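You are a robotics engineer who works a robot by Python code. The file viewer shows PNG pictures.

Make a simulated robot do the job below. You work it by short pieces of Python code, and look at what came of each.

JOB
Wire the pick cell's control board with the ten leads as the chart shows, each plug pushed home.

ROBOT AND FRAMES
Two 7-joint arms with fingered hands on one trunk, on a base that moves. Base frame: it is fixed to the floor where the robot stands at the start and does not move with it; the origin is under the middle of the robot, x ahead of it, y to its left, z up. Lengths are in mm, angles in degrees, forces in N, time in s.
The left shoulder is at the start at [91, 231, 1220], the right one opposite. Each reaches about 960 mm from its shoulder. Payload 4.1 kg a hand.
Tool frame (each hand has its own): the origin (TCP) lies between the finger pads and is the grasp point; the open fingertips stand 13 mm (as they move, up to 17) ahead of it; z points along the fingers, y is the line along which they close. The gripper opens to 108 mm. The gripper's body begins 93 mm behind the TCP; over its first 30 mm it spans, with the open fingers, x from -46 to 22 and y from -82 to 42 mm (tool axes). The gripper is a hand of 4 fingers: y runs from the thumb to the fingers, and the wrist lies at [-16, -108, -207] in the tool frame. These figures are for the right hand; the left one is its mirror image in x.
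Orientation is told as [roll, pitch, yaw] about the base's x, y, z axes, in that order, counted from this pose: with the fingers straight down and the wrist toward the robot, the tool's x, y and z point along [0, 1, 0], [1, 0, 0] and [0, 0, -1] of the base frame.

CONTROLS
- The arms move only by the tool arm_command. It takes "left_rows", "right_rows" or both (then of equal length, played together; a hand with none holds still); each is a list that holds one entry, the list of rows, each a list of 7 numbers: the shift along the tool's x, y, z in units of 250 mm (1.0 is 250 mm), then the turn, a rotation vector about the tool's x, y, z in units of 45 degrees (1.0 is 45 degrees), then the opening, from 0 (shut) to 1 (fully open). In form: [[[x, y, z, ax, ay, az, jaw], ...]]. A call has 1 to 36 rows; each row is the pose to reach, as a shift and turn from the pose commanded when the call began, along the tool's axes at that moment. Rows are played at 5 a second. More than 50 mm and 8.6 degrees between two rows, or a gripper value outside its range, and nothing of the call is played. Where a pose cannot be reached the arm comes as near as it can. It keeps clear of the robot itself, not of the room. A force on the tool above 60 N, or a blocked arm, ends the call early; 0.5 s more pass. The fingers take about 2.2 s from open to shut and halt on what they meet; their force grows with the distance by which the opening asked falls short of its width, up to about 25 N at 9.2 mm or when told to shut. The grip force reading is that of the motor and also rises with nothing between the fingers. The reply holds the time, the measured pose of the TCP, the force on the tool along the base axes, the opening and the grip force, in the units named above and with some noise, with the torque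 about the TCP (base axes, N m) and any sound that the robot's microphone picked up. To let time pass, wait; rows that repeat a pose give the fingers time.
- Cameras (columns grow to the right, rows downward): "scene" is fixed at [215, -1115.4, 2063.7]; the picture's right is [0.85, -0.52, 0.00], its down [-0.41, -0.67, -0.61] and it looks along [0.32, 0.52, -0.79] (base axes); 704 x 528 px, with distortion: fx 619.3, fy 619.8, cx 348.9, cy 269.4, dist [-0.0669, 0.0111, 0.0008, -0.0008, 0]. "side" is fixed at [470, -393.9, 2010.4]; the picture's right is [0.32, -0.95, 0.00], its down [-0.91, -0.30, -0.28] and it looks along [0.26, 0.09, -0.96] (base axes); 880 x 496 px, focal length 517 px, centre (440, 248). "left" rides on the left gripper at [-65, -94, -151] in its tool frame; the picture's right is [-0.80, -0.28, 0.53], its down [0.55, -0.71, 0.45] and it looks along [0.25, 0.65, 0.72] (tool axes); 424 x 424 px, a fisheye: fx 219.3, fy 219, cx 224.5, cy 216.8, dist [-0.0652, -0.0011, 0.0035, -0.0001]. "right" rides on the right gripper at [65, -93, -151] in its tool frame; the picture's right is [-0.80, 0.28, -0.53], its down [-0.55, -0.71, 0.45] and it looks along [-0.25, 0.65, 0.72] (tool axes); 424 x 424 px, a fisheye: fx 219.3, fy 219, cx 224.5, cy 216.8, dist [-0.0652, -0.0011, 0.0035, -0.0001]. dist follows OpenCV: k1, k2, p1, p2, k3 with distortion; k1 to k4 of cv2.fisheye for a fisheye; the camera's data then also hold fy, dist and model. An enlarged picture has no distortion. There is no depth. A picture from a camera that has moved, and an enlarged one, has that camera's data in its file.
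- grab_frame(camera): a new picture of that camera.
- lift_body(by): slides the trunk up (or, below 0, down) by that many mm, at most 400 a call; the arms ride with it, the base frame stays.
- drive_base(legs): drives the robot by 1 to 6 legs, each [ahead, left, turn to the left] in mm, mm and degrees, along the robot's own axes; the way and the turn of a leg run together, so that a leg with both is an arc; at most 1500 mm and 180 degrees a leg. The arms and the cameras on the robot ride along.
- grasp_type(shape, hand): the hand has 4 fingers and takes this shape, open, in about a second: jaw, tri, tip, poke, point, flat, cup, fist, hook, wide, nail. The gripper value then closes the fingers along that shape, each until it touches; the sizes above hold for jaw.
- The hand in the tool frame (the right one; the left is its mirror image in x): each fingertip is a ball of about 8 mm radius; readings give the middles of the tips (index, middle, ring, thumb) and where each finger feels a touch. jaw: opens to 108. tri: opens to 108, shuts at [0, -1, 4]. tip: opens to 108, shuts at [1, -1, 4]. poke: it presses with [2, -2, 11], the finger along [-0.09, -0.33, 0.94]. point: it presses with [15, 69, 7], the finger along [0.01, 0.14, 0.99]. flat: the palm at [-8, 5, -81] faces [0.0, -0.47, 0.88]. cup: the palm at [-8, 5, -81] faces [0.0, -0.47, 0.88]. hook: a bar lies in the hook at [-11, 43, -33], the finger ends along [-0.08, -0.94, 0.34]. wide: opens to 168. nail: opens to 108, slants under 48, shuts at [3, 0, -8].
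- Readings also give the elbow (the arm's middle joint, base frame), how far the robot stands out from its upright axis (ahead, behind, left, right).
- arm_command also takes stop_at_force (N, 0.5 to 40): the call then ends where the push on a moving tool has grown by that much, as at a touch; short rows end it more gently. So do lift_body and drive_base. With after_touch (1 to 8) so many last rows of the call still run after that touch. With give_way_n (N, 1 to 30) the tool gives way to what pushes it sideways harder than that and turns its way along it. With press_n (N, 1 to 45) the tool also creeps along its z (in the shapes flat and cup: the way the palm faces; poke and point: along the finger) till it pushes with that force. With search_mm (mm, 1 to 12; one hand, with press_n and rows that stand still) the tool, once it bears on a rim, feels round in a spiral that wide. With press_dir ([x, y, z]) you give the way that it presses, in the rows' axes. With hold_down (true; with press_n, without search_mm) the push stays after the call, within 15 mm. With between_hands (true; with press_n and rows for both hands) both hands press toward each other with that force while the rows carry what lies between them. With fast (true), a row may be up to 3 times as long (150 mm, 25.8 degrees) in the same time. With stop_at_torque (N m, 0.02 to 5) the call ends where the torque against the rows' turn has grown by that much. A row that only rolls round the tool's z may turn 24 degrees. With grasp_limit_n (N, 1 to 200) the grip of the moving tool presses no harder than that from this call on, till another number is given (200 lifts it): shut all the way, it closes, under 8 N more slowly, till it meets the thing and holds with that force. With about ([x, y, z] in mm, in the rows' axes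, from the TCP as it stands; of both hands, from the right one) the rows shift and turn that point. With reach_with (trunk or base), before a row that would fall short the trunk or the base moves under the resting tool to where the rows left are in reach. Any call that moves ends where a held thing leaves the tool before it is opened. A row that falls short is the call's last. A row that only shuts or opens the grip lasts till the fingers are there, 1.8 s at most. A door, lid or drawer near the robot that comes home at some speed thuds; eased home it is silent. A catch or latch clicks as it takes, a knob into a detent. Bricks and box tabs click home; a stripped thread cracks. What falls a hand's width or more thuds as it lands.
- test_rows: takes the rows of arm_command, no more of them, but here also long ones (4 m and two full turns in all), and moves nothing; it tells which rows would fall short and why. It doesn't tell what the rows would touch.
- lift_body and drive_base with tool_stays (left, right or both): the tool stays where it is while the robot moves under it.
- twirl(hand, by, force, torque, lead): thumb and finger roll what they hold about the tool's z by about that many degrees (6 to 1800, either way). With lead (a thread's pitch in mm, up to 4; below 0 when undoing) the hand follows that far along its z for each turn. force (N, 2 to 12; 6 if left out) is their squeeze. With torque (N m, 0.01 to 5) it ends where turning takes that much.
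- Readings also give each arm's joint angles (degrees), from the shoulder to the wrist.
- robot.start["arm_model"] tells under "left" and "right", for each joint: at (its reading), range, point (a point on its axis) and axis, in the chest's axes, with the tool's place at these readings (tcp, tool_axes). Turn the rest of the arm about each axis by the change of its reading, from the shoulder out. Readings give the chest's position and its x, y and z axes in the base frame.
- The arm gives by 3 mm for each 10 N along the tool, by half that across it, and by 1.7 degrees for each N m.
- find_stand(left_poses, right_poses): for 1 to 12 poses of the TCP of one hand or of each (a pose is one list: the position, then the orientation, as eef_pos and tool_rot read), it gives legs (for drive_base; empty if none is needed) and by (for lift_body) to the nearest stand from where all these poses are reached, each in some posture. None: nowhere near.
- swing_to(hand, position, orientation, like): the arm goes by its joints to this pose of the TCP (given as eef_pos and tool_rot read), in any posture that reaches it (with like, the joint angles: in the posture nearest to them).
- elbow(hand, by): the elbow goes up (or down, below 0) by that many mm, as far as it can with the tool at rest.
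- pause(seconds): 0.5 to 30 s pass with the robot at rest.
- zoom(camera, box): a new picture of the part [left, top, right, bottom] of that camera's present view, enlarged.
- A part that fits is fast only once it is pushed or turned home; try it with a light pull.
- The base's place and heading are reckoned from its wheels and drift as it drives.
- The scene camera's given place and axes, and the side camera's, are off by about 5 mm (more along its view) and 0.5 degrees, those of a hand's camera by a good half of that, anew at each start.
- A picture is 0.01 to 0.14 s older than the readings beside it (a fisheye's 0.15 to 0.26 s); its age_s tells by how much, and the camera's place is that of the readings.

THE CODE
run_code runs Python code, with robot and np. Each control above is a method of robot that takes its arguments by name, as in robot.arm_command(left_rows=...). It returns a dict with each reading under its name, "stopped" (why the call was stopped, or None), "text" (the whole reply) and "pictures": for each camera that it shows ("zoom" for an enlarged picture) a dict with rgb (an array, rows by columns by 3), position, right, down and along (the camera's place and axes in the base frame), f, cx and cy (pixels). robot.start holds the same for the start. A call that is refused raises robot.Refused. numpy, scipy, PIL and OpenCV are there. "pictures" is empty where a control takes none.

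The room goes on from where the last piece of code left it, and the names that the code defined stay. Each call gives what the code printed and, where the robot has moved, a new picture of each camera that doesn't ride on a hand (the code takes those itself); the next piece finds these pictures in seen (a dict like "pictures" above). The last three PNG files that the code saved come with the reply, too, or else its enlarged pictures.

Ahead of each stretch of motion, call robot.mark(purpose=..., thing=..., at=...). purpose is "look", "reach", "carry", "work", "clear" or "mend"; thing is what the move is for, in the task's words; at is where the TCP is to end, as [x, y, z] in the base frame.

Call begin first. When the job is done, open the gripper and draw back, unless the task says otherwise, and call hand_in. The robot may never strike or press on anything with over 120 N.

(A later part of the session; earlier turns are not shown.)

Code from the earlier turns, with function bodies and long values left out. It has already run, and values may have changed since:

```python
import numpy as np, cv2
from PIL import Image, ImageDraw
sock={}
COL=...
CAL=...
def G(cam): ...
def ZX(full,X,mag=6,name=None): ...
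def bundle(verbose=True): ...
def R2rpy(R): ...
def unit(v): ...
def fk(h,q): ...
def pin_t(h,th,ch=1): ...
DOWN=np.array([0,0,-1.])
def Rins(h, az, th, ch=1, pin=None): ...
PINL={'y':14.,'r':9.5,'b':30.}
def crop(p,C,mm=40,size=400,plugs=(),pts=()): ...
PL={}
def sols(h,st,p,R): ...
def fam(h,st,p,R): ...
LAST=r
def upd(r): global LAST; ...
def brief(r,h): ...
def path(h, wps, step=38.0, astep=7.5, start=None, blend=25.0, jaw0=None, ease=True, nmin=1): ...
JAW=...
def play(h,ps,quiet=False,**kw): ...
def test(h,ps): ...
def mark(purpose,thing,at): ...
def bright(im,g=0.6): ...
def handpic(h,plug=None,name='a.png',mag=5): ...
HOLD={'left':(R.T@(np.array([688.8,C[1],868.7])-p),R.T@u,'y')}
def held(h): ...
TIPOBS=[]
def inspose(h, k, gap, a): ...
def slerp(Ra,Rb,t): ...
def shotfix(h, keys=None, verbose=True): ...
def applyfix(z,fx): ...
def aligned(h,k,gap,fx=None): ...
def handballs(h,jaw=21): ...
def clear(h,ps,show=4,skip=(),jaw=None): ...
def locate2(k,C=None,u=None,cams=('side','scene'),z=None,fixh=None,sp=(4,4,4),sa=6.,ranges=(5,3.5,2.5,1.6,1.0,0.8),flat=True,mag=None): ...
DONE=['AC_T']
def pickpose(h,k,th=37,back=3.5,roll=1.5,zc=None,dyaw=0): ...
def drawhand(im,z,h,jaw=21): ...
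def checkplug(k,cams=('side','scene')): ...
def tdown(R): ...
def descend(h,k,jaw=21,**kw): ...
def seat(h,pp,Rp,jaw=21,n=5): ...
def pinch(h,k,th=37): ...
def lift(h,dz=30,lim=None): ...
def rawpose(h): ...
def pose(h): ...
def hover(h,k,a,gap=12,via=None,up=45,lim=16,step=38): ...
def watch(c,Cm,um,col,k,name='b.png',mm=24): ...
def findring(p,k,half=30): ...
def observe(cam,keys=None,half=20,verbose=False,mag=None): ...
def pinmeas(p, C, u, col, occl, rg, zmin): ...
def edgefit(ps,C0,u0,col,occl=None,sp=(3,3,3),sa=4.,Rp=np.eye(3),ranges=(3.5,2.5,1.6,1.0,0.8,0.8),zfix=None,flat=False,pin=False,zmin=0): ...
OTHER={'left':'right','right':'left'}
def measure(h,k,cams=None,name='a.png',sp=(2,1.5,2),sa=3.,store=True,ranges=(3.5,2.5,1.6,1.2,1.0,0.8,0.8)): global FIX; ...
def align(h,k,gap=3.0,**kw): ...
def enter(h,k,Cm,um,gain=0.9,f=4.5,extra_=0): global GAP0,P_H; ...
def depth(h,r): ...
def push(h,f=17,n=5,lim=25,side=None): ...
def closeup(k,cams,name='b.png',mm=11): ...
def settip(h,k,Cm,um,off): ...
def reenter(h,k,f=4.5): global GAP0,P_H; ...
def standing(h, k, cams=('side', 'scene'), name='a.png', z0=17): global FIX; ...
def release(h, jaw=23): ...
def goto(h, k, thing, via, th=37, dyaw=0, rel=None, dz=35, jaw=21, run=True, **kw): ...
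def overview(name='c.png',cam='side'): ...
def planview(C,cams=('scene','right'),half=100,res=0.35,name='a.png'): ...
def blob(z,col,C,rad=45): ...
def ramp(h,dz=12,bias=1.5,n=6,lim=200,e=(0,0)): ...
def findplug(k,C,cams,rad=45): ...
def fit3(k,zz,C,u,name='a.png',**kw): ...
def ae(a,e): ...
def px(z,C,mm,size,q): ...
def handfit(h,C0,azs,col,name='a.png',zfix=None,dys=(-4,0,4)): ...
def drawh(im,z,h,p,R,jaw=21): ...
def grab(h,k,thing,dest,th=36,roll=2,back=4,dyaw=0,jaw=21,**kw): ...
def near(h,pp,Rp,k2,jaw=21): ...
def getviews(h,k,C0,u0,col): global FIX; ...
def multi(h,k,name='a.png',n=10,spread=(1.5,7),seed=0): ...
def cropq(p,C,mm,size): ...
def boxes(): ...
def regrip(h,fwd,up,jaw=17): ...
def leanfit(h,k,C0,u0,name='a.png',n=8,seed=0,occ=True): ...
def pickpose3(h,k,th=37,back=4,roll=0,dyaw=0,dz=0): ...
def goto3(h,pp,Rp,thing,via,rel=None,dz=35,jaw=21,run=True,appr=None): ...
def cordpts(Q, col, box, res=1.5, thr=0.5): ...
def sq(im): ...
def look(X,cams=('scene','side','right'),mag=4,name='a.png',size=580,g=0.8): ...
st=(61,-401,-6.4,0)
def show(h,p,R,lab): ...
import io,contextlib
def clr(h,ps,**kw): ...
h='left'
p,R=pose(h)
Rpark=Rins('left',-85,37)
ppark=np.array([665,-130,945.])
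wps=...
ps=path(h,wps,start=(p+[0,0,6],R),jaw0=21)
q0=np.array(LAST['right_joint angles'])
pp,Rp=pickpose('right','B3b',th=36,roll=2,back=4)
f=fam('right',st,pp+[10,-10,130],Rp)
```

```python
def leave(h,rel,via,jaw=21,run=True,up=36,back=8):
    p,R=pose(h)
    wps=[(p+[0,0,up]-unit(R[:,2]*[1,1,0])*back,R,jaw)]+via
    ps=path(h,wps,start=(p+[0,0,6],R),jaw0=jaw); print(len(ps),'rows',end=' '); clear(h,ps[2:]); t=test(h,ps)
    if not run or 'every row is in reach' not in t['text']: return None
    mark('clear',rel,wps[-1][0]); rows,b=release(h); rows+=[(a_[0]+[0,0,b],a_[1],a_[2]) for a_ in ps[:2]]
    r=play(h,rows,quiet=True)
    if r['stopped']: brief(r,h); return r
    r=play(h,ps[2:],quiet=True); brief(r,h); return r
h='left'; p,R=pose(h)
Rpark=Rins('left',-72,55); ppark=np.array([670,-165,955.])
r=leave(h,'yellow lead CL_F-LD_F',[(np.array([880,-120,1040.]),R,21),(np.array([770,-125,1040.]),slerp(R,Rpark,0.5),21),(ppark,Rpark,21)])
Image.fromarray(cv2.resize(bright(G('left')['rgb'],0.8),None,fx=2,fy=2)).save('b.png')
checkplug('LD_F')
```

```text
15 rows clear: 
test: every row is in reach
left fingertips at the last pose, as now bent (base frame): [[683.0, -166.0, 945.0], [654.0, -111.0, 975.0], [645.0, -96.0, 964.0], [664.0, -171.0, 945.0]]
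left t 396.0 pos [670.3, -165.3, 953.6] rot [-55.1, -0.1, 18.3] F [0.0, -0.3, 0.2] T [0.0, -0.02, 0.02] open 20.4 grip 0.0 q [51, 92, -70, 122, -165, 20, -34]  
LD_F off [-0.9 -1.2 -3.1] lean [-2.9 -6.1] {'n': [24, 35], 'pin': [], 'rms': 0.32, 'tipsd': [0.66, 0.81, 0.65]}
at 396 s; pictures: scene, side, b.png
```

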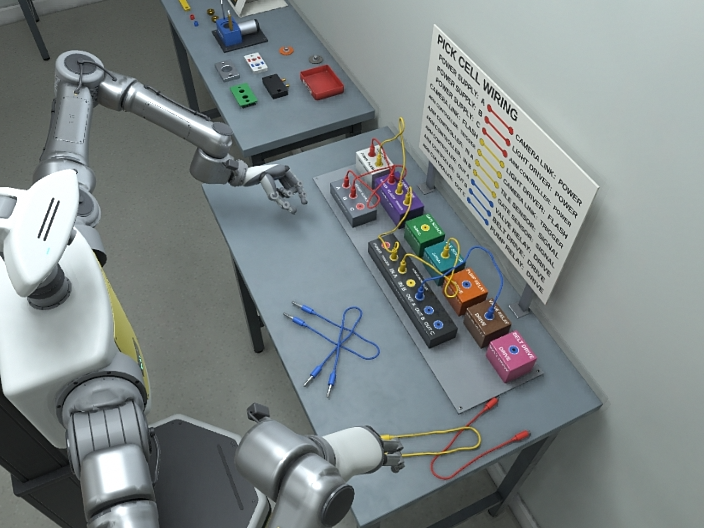

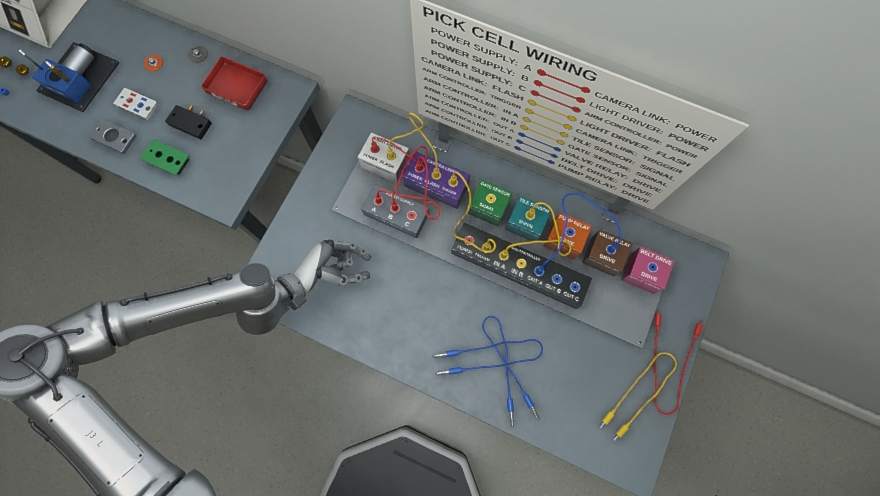

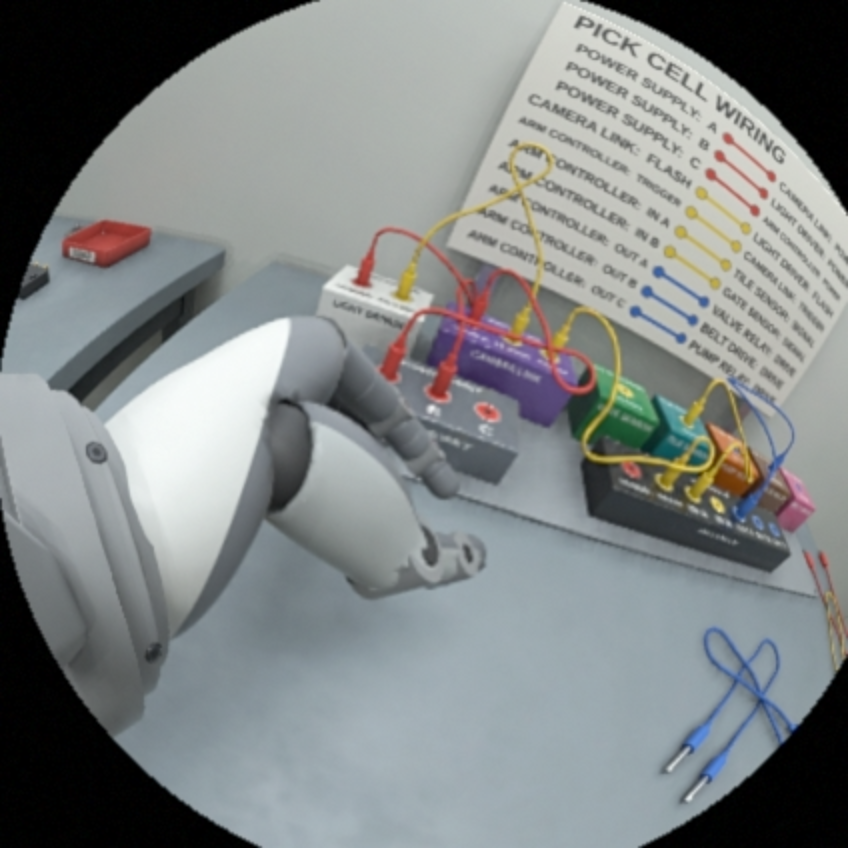

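```python
def gallery(keys,cams=('scene','side'),name='a.png',size=290,mm=24,per=6):
    rows=[]
    F={c:G(c) for c in cams}
    for i in range(0,len(keys),per):
        for c in cams:
            ims=[]
            for k_ in keys[i:i+per]:
                C=sock[k_]+[0,0,13.]; z=ZX(F[c],C,6); im=bright(crop(z,C,mm,size,[(C,DOWN,COL[k_])],[]),0.8).copy(); cv2.putText(im,k_,(4,16),0,0.55,(255,255,255),1); ims.append(im)
            while len(ims)<per: ims.append(np.zeros_like(ims[0]))
            rows.append(np.hstack(ims))
    Image.fromarray(np.vstack(rows)).save(name)
gallery(DONE)
```

```text
at 396 s; pictures: a.png
```

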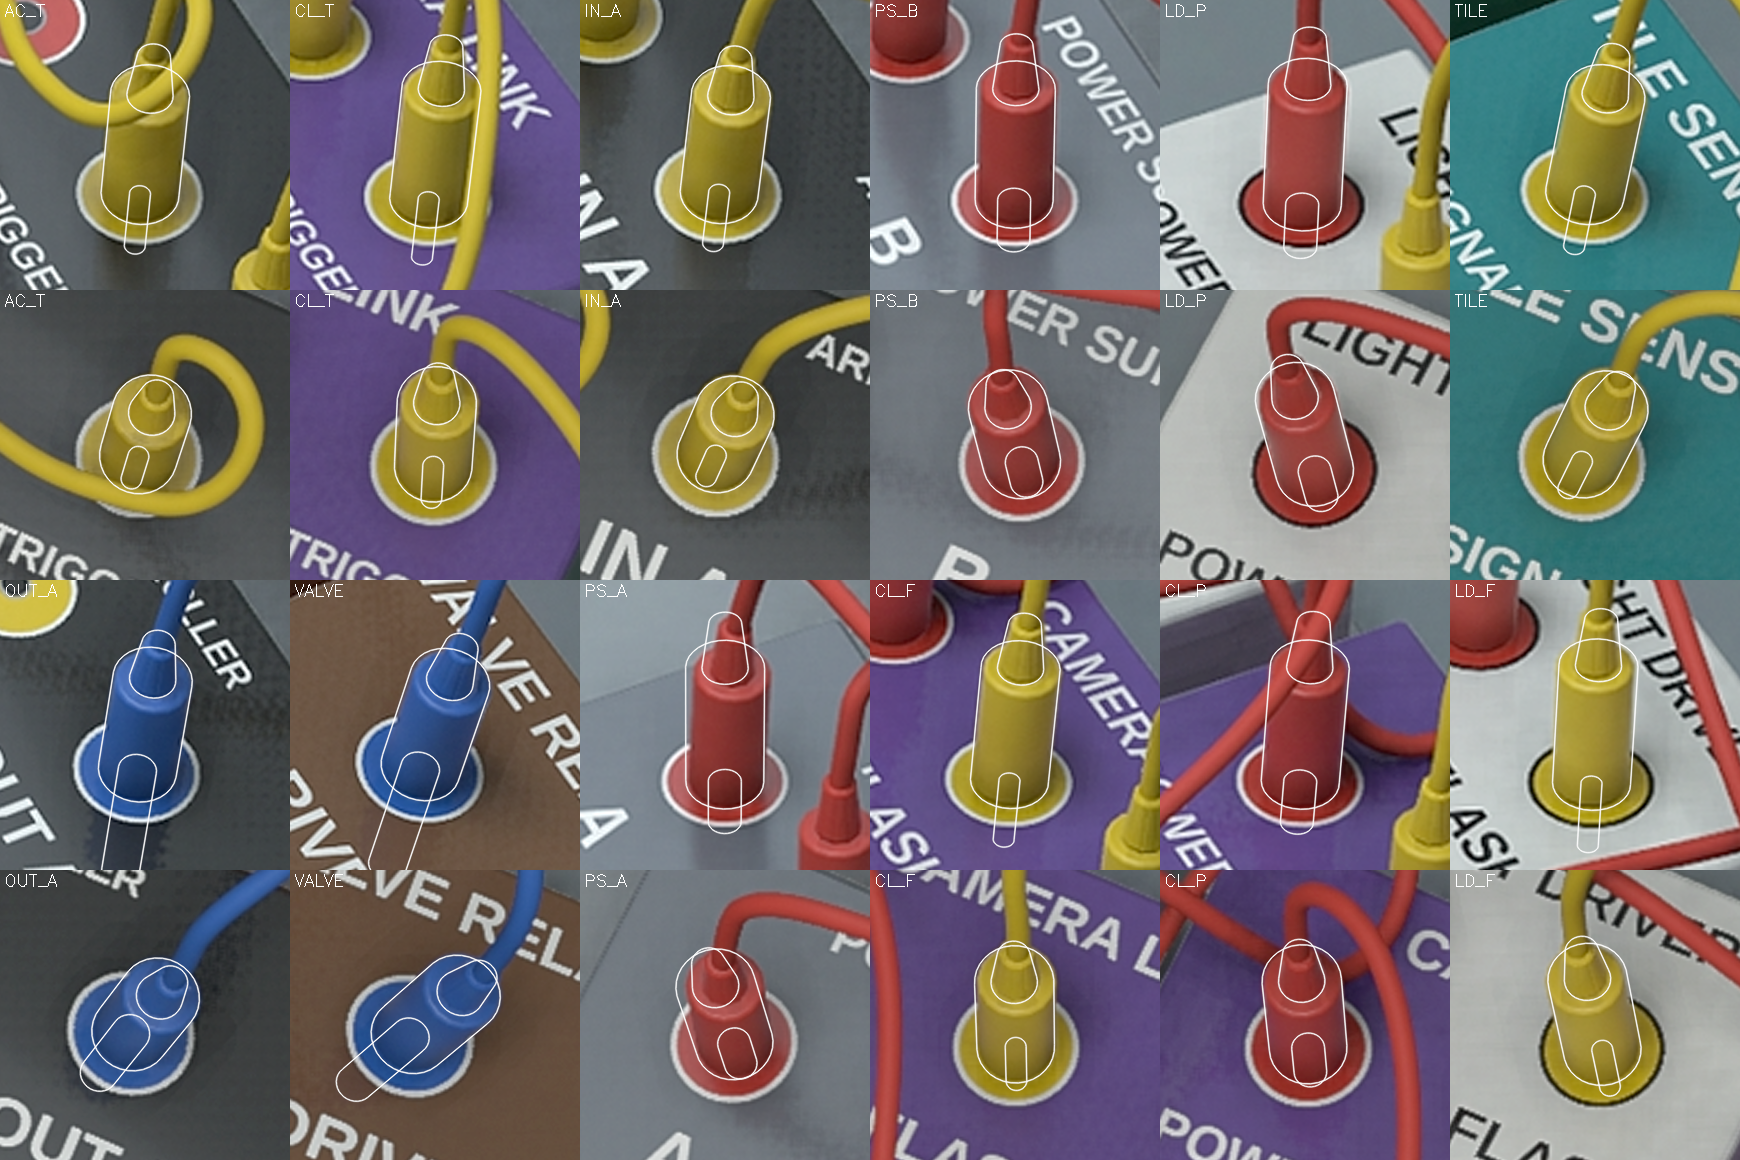

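```python
h='right'; k='B3b'
pp,Rp=pickpose(h,k,th=36,roll=2,back=4); print(pp,R2rpy(Rp)); near(h,pp,Rp,'B3a'); clear(h,(pp,Rp,21))
pv=pp+[0,-10,170]; f=fam(h,st,pv,Rp); print(f)
mark('reach','blue lead for OUT B-BELT, first plug',pp)
r=robot.grasp_type(shape='tip',hand='right'); upd(r); print(r['stopped'],r['right_fingertips'])
try:
    r=robot.swing_to(hand='right',position=[float(a) for a in pv],orientation=[float(a) for a in R2rpy(Rp)],like=[float(a) for a in f[1]]); upd(r); brief(r,h)
except robot.Refused as e: print('REFUSED',e)
```

```text
[ 520.5 -576.2  870.9] [-54.   -2.  -43.8]
near B3a (np.float64(0.04489932903123517), 'thumb')
clear: index/table 7@0, thumb/table 12@0, cam/table 24@0
(np.float64(12.876150902670403), array([ 123.7,   19.2, -125.7,   92.2,  -73. ,  102.1,  -88. ]), array([ 412.7, -156.3,  219.3]))
None [[1.1, 60.2, 3.9], [-9.9, -3.6, -46.3], [-27.0, -7.0, -56.9], [-6.3, -60.7, 2.0]]
right t 402.2 pos [520.8, -586.3, 1040.6] rot [-54.2, -1.8, -43.9] F [0.1, -0.6, 0.2] T [0.0, 0.02, -0.01] open 103.8 grip 0.0 q [123, 21, -124, 94, -74, 104, -86]
at 402 s; pictures: scene, side
```

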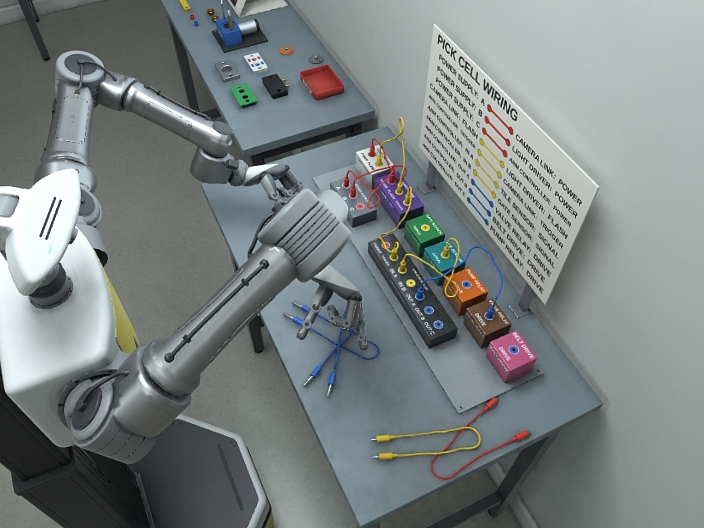

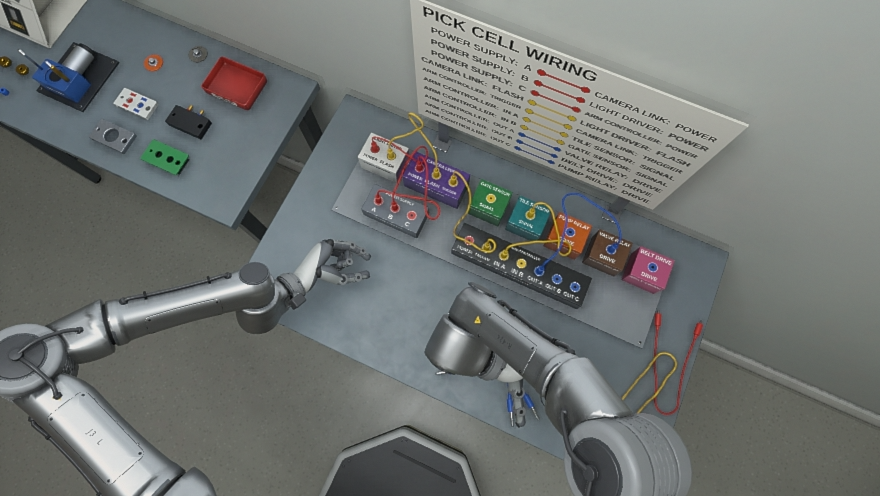

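```python
for dy in(-12,-6,0,6,12):
  for th,ro in((36,2),(42,2)):
    pp,Rp=pickpose(h,k,th=th,roll=ro,back=4,dyaw=dy); print(dy,th,end=' '); near(h,pp,Rp,'B3a'); print('    ',clr(h,(pp,Rp,21)),round(fam(h,st,pp,Rp)[0]))
print(CAL); print(len(TIPOBS),TIPOBS[0].keys()); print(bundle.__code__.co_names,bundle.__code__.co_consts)
```

```text
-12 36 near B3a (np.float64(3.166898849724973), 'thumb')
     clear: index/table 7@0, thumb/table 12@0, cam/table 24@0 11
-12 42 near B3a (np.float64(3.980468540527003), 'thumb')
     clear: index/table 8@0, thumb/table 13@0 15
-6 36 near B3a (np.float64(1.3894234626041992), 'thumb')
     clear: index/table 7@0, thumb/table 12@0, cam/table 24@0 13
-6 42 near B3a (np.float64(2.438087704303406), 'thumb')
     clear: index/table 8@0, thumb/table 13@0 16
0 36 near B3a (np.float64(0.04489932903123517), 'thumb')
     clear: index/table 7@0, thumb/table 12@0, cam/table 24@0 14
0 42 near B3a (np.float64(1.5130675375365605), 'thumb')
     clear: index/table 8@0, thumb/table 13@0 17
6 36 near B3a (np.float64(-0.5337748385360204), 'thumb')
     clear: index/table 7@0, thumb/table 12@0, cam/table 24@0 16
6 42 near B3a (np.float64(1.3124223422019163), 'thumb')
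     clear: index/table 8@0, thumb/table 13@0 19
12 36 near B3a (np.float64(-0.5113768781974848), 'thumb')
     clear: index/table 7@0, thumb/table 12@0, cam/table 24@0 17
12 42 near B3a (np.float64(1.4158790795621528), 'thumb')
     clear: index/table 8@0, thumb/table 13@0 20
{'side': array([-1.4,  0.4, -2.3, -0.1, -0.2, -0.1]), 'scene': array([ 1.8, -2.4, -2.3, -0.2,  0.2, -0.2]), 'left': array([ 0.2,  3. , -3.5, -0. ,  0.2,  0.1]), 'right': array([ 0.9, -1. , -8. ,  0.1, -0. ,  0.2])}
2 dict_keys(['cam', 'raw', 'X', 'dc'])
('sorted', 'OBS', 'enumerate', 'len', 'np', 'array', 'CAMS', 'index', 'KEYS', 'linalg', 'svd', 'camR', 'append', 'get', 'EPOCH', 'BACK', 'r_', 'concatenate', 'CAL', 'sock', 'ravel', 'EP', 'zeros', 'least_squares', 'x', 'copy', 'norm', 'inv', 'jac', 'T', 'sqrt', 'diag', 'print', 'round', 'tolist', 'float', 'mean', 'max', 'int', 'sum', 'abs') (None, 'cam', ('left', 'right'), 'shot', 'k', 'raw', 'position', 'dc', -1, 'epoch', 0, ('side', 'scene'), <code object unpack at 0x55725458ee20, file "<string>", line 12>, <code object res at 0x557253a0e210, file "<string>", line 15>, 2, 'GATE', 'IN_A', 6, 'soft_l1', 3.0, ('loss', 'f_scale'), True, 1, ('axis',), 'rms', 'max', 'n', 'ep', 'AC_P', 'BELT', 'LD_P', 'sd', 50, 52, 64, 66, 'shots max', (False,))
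at 402 s; pictures: none, as the robot has not moved
```

```python
pp,Rp=pickpose(h,k,th=38,roll=2,back=4,dyaw=-8); near(h,pp,Rp,'B3a')
p,R=pose(h); print(JAW)
n=9; ps=[]
for i in range(1,n+1):
    s=i/n; e=s*s*(3-2*s); ps.append((p+(pp+[0,0,35]-p)*e,slerp(R,Rp,e),104+(21-104)*min(1,s*1.15)))
ps+=[ps[-1]]*2
t=test(h,ps[:-2]+[(pp,Rp,21)])
r=play(h,ps,quiet=True); brief(r,h); print(r['right_fingertips'],r['left_fingertips'])
a=handpic('right',(PL[k][0],PL[k][1],'b'),name=None); b=handpic('left',name=None)
Image.fromarray(np.hstack([a,b[:,::-1]])).save('a.png')
```

```text
near B3a (np.float64(2.2775958207991422), 'thumb')
{'left': np.float64(21.0), 'right': 108.0}
test: every row is in reach
right fingertips at the last pose, as now bent (base frame): [[555.0, -624.0, 870.0], [545.0, -550.0, 909.0], [538.0, -549.0, 927.0], [479.0, -531.0, 872.0]]
right t 404.9 pos [521.3, -573.7, 903.8] rot [-51.8, -2.0, -51.6] F [-0.9, -0.1, -0.3] T [-0.02, -0.01, 0.01] open 24.1 grip 6.6 q [108, 13, -127, 83, -74, 99, -76]  
[[0.9, 15.2, 3.1], [-8.6, -4.2, -52.0], [-26.7, -8.0, -61.4], [-1.4, -17.6, 1.7]] [[-1.3, 17.4, 3.9], [8.9, -3.6, -51.0], [26.6, -7.8, -59.7], [0.4, -18.7, 3.5]]
at 405 s; pictures: scene, side, a.png
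```

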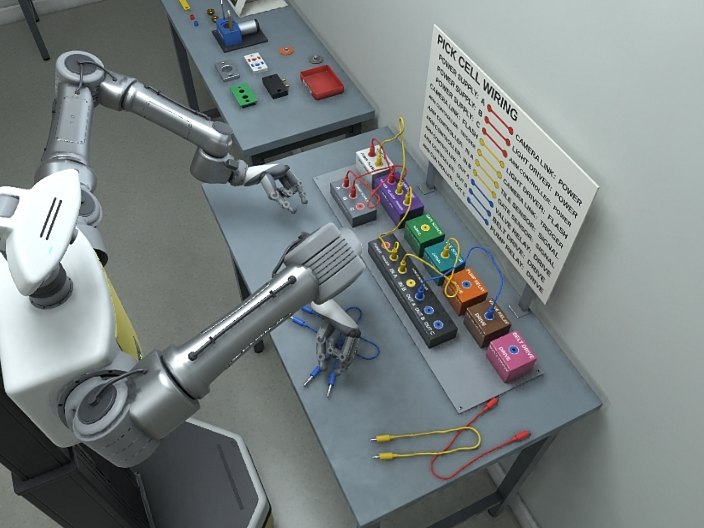

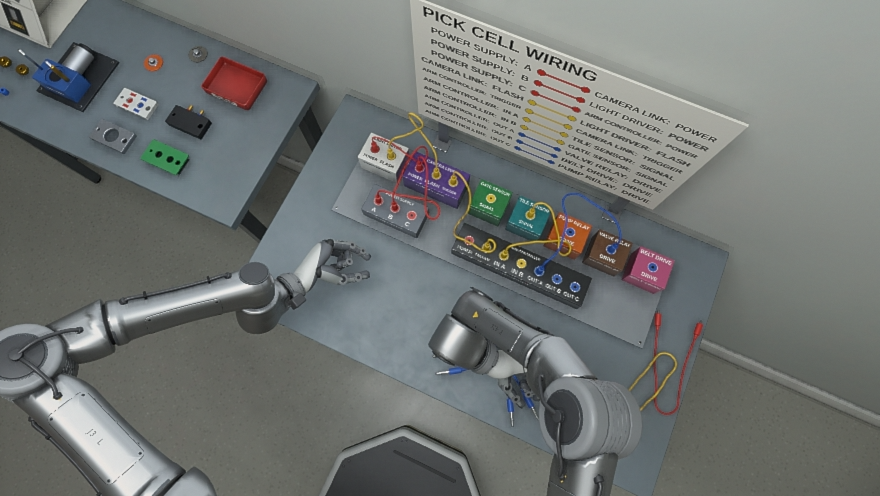

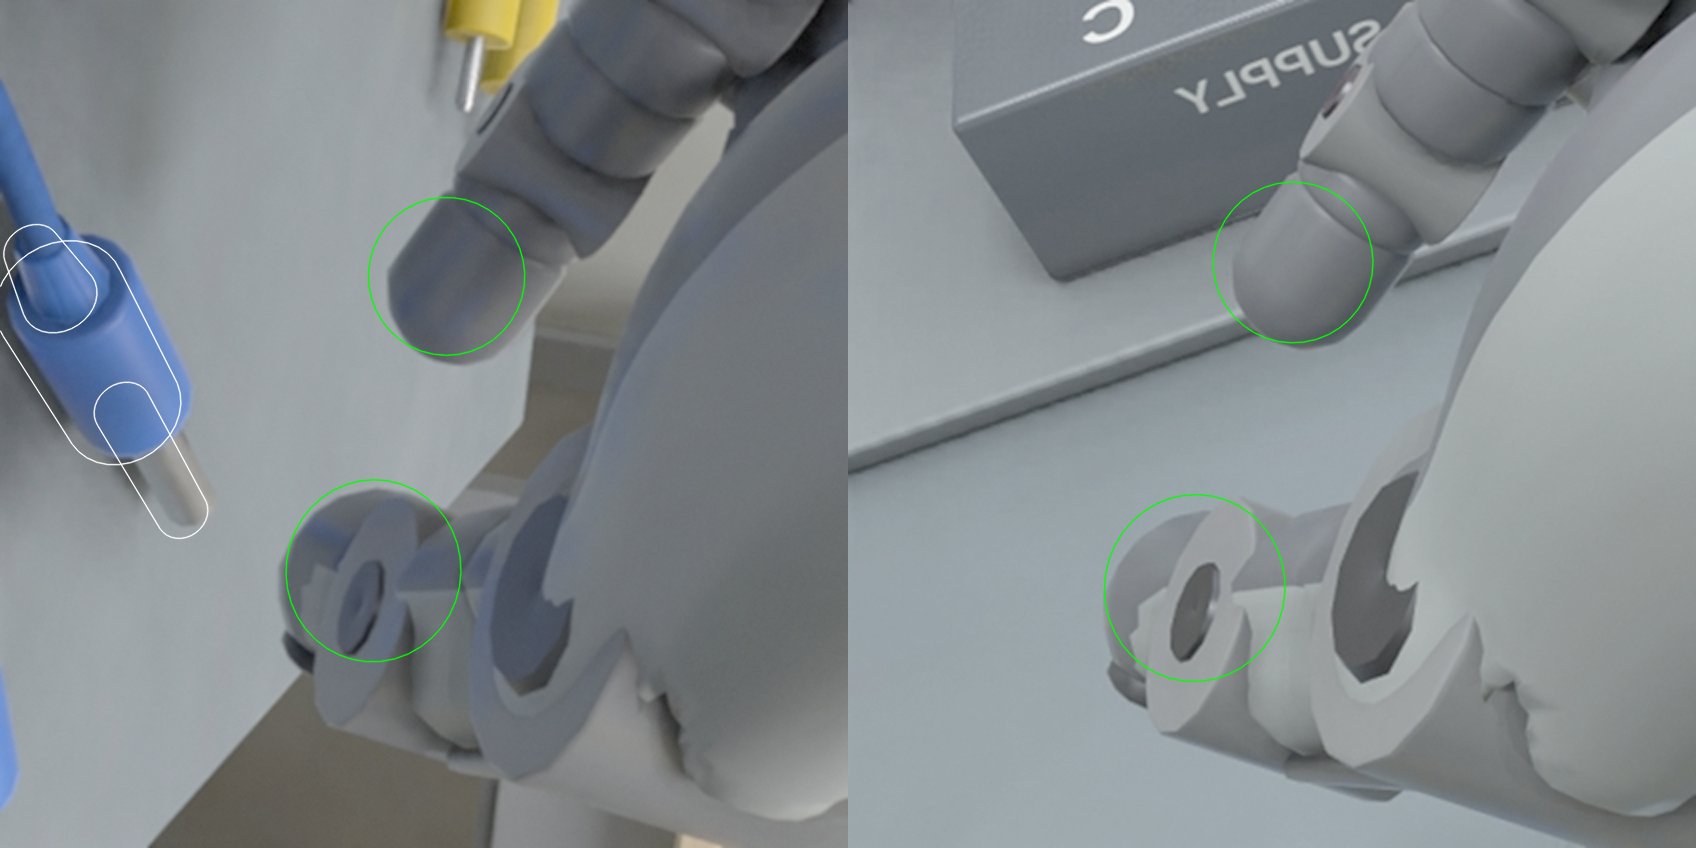

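```python
r=robot.grab_frame(camera='right'); print([k_ for k_ in r.keys()]); print(r['text'][:1500])
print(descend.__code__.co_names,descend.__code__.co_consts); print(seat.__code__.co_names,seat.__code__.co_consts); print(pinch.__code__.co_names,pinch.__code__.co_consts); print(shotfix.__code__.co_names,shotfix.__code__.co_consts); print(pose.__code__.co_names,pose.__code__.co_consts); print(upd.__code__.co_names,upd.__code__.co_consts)
```

```text
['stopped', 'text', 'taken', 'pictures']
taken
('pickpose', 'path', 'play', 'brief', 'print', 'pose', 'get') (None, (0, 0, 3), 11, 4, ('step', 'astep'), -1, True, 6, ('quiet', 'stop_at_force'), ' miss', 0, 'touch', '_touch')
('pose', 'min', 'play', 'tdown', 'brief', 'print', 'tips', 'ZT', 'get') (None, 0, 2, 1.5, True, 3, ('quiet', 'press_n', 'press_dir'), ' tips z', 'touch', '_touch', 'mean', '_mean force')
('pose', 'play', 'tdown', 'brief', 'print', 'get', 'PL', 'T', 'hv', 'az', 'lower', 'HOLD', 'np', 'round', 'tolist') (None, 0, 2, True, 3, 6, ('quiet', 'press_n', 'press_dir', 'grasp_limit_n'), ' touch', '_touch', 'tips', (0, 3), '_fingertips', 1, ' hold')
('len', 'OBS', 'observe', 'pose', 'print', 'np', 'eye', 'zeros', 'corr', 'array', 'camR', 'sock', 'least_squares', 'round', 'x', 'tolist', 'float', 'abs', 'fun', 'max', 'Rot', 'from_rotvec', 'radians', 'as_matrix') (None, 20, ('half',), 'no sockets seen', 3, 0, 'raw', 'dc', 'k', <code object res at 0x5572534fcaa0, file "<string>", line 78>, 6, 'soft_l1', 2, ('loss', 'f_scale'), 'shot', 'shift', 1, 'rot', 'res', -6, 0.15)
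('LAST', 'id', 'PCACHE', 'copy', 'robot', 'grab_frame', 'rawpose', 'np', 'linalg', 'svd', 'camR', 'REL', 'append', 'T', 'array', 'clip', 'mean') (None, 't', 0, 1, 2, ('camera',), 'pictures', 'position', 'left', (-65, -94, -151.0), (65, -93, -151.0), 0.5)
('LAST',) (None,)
at 405 s; pictures: none, as the robot has not moved
```

```python
ok=grab(h,k,'blue lead OUT B-BELT, first plug','OUT_B',th=38,roll=2,back=4,dyaw=-8); print(ok,LAST['right_fingertips'],LAST.get('right_touch'),HOLD['right'])
```

```text
right t 406.6 pos [522.0, -575.5, 873.6] rot [-51.9, -2.2, -52.2] F [0.5, 0.2, -0.6] T [0.0, -0.01, -0.01] open 21.0 grip 0.1 q [105, 10, -129, 80, -74, 98, -76]  
 miss [0.5 1.1 1. ] touch None
right t 408.1 pos [522.3, -578.3, 872.0] rot [-51.9, -2.1, -52.2] F [-0.6, 0.7, 3.5] T [0.06, 0.06, -0.04] open 18.2 grip 0.0 q [105, 10, -129, 80, -75, 98, -76]  
 tips z [9.8 9.2] touch [None, None, None, [3.3, -23.3, 13.8]] mean [-0.1, -0.26, 4.3]
right t 409.6 pos [520.0, -578.7, 871.5] rot [-51.9, -2.3, -52.2] F [-0.2, -0.7, 2.3] T [0.01, 0.03, 0.03] open 6.5 grip 5.8 q [105, 10, -129, 80, -75, 98, -76]  
 touch [[0.2, 7.3, 4.7], None, None, [1.8, -9.7, 6.8]] tips [[0.3, 10.5, 4.6], [0.5, -13.2, 3.1]]
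 hold [ 1.4 -1.2  8.5] [-0.615, 0.007, 0.788]
 tips z [10.2 10. ]
right t 410.9 pos [520.7, -578.1, 884.2] rot [-51.9, -2.4, -52.3] F [-0.2, 0.3, 0.7] T [0.01, 0.01, -0.02] open 6.4 grip 5.6 q [106, 11, -129, 82, -74, 98, -76]  
 touch [[0.5, 5.8, 5.2], None, None, [0.6, -6.3, 4.4]] tips [[0.3, 10.5, 4.6], [-0.3, -12.7, 4.7]]
True [[0.3, 10.5, 4.6], [-9.1, -2.2, -61.9], [-27.0, -4.8, -70.5], [-0.3, -12.7, 4.7]] [[0.5, 5.8, 5.2], None, None, [0.6, -6.3, 4.4]] (array([ 1.4, -1.2,  8.5]), array([-0.6,  0. ,  0.8]), 'b')
at 411 s; pictures: scene, side, a.png
```

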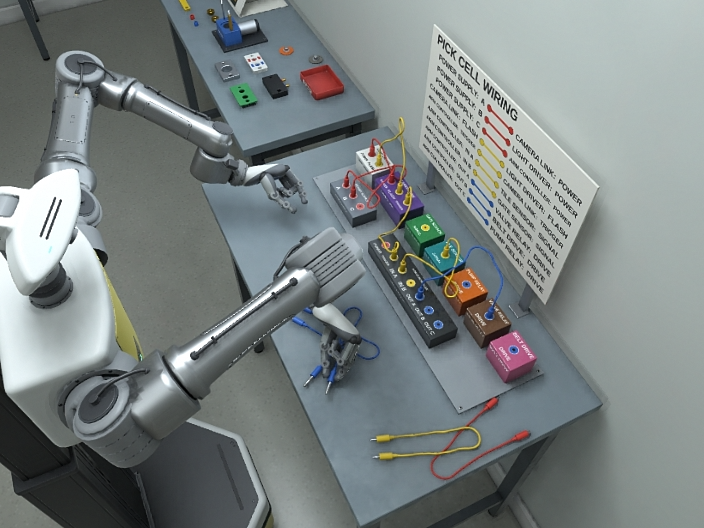

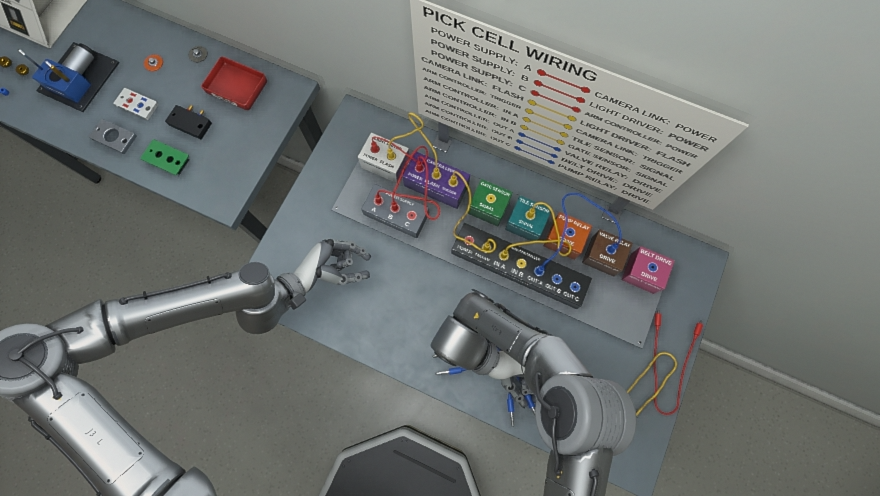

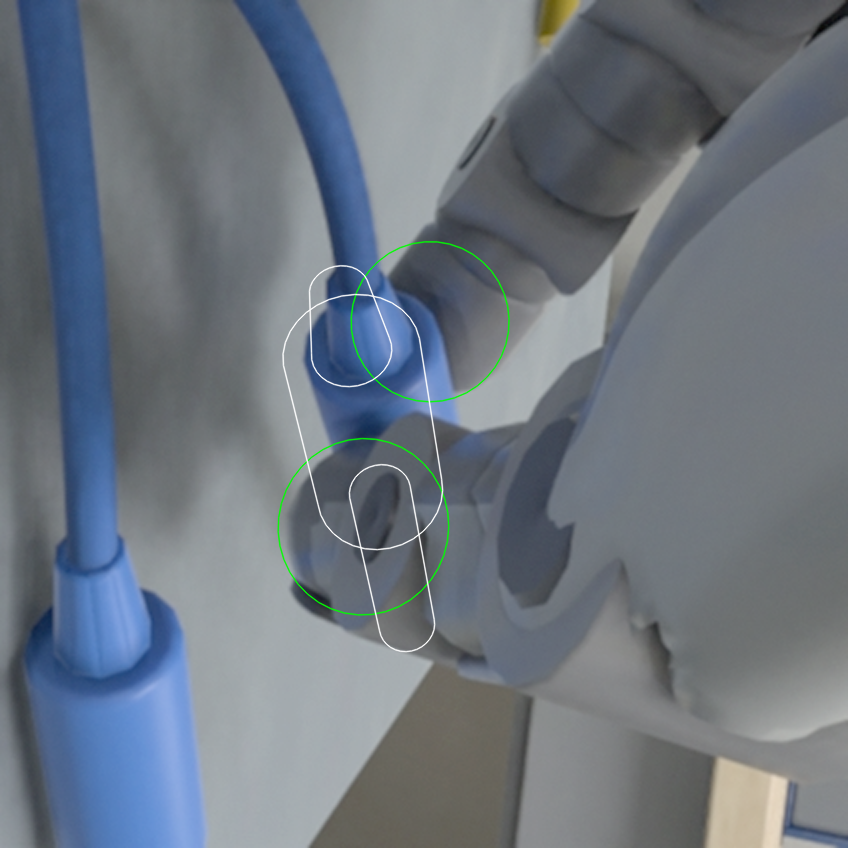

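```python
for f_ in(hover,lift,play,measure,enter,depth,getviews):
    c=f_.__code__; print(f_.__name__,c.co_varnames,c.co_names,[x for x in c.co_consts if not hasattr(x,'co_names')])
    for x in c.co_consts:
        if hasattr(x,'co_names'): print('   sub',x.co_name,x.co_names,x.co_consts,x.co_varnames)
print(OTHER)
```

```text
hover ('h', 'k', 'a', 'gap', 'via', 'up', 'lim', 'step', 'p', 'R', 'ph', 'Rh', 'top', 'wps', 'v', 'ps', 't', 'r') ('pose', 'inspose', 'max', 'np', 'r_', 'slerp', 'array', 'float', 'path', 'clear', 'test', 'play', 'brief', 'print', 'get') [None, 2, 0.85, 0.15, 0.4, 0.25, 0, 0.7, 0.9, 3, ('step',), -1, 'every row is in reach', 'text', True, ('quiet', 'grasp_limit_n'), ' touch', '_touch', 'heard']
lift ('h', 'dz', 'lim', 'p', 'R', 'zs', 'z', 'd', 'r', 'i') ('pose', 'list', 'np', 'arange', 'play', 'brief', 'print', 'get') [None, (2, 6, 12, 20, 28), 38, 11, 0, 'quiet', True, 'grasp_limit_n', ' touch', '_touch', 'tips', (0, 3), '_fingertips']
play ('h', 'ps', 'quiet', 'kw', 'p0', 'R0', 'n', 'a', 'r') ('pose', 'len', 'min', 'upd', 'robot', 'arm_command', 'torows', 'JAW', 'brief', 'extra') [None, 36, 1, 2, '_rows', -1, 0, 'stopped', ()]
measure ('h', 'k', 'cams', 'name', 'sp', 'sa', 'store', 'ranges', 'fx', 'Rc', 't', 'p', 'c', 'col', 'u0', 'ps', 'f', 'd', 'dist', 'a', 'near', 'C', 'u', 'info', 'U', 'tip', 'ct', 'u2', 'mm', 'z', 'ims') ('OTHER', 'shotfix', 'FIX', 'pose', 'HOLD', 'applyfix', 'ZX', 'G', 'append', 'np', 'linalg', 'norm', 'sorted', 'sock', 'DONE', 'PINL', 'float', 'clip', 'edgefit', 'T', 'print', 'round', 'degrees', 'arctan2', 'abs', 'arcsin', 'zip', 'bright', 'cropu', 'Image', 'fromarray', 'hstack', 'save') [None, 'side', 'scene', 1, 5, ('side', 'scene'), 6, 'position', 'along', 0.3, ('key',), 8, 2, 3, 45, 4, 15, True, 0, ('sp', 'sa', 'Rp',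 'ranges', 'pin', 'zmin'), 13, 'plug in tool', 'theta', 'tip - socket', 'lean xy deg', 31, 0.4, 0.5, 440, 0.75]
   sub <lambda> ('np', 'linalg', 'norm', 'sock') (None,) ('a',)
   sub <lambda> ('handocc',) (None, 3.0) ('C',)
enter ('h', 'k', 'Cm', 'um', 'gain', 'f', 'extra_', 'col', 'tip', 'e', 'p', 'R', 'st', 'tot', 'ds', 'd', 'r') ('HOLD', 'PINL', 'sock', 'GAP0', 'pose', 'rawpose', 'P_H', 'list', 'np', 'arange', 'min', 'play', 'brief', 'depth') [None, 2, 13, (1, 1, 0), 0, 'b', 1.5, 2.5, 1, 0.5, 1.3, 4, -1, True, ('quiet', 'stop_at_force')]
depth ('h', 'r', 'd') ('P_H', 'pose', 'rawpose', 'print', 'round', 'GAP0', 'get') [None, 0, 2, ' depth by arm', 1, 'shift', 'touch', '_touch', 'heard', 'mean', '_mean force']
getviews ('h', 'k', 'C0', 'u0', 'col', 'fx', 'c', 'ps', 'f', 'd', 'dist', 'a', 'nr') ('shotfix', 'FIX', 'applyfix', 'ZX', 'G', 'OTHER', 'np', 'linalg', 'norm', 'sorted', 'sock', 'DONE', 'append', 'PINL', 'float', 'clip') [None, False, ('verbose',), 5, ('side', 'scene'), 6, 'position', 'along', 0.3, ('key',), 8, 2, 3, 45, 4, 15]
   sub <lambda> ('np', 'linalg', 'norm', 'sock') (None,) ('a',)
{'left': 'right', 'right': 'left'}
at 411 s; pictures: none, as the robot has not moved
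```

```python
HOLD[h]=(np.array([-0.3,-1.5,7.3]),pin_t(h,38),'b'); k='OUT_B'
hover(h,k,12,gap=14,via=[(535,-580,950,0.3),(660,-580,1015,0.85)],lim=12,up=35)
print(LAST['right_fingertips'])
Cm,um=multi(h,k,n=6,spread=(1.2,4))
handpic(h,held(h),name='b.png')
```

```text
clear: 
test: every row is in reach
right fingertips at the last pose, as now bent (base frame): [[783.0, -578.0, 967.0], [732.0, -576.0, 1014.0], [713.0, -577.0, 1009.0], [776.0, -555.0, 967.0]]
right t 414.9 pos [777.7, -567.7, 969.4] rot [37.9, 0.2, -77.9] F [-0.4, -0.4, -0.5] T [0.0, 0.02, -0.01] open 5.7 grip 5.1 q [115, 27, -125, 87, -110, 65, -4]  
 touch [[2.2, 4.9, 5.0], None, None, [2.3, -6.3, 4.9]] None
[[0.3, 10.5, 4.6], [-9.5, -2.2, -63.4], [-27.0, -4.8, -70.5], [-0.3, -12.7, 4.7]]
192 tool [ 1.6 -1.9  4.3] tip [-1.5 -4.  18.2] lean [-2.3 -2.9] {'n': [27, 30, 18, 24], 'pin': [0, 1, 2, 4], 'rms': 0.16, 'tipsd': [0.15, 0.16, 0.15]}
192 tool [ 1.6 -1.9  4.3] tip [-1.5 -4.  18.2] lean [-2.3 -2.9] {'n': [27, 30, 18, 24], 'pin': [0, 1, 2, 4], 'rms': 0.16, 'tipsd': [0.15, 0.16, 0.15]}
192 tool [ 1.6 -1.9  4.3] tip [-1.5 -4.  18.2] lean [-2.2 -2.9] {'n': [27, 30, 18, 24], 'pin': [0, 1, 2, 4], 'rms': 0.16, 'tipsd': [0.15, 0.16, 0.15]}
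192 tool [ 1.6 -1.9  4.3] tip [-1.5 -4.  18.2] lean [-2.3 -2.9] {'n': [27, 30, 18, 24], 'pin': [0, 1, 2, 4], 'rms': 0.16, 'tipsd': [0.15, 0.16, 0.15]}
at 415 s; pictures: scene, side, a.png, b.png
```

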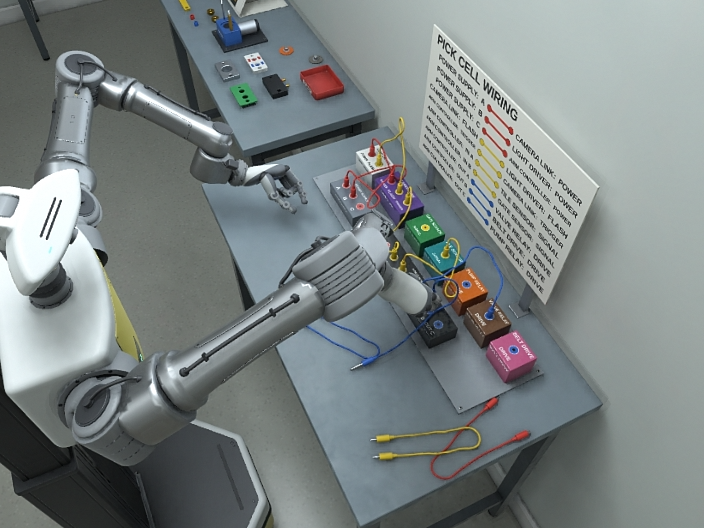

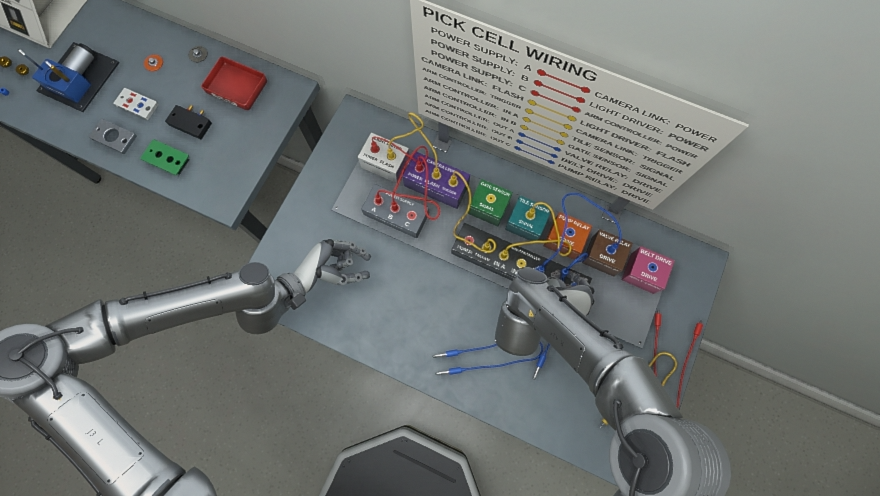

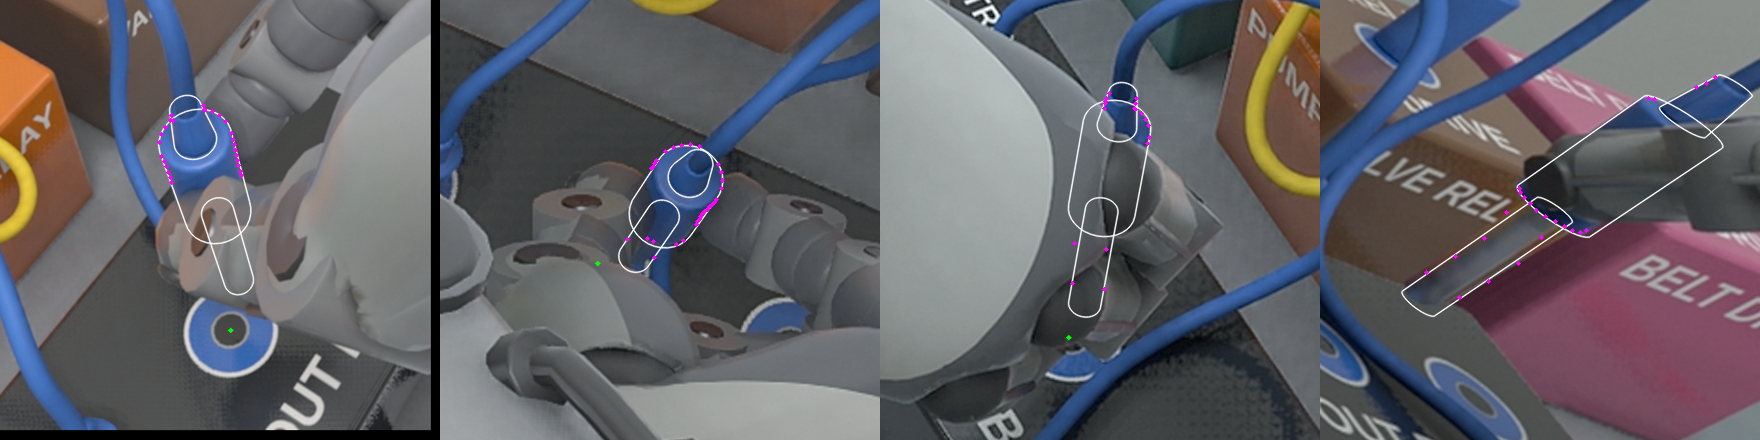

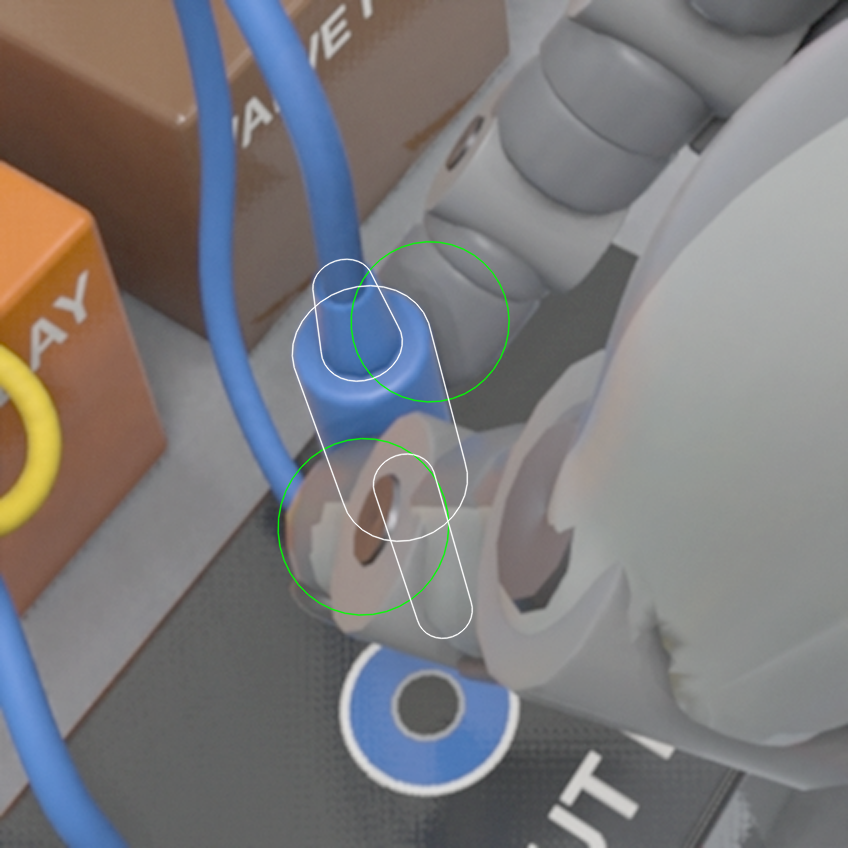

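```python
def align2(h,k,gap=3.0,n=5,**kw):
    pa,Ra=aligned(h,k,gap); ps=path(h,[(pa,Ra,0)],step=6,astep=2.5); ps+=[ps[-1]]*2
    r=play(h,ps,quiet=True,**kw); brief(r,h); print(r.get(h+'_touch'),np.array(r[h+'_fingertips'])[[0,3]].tolist()); return multi(h,k,n=n,spread=(1.0,2.5))
Cm,um=align2(h,k,grasp_limit_n=14)
closeup(k,('scene','left','side'))
look(sock[k]+[-20,0,30],cams=('scene','side','left'),mag=5,name='c.png')
```

```text
right t 417.0 pos [776.8, -566.5, 955.3] rot [41.1, 2.4, -77.9] F [0.0, 0.6, -0.1] T [-0.02, 0.0, 0.0] open 5.6 grip 6.4 q [113, 27, -125, 89, -114, 64, 3]  
[[1.5, 4.3, 4.8], None, None, [2.4, -7.7, 5.4]] [[1.5, 10.1, 4.9], [-0.3, -12.7, 4.7]]
180 tool [ 1.6 -2.3  4.6] tip [-0.6  3.3  3. ] lean [-0.   2.9] {'n': [26, 22, 23, 29], 'pin': [0, 0, 2, 5], 'rms': 0.21, 'tipsd': [0.13, 0.2, 0.15]}
178 tool [ 1.6 -2.3  4.6] tip [-0.6  3.3  3. ] lean [-0.   2.9] {'n': [26, 22, 23, 29], 'pin': [0, 0, 2, 5], 'rms': 0.22, 'tipsd': [0.13, 0.2, 0.15]}
178 tool [ 1.6 -2.3  4.6] tip [-0.6  3.3  3. ] lean [-0.   2.9] {'n': [26, 22, 23, 29], 'pin': [0, 0, 2, 5], 'rms': 0.22, 'tipsd': [0.13, 0.2, 0.15]}
178 tool [ 1.6 -2.3  4.6] tip [-0.6  3.3  3. ] lean [-0.   2.9] {'n': [26, 22, 23, 29], 'pin': [0, 0, 2, 5], 'rms': 0.22, 'tipsd': [0.13, 0.2, 0.15]}
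at 417 s; pictures: scene, side, a.png, b.png, c.png
```

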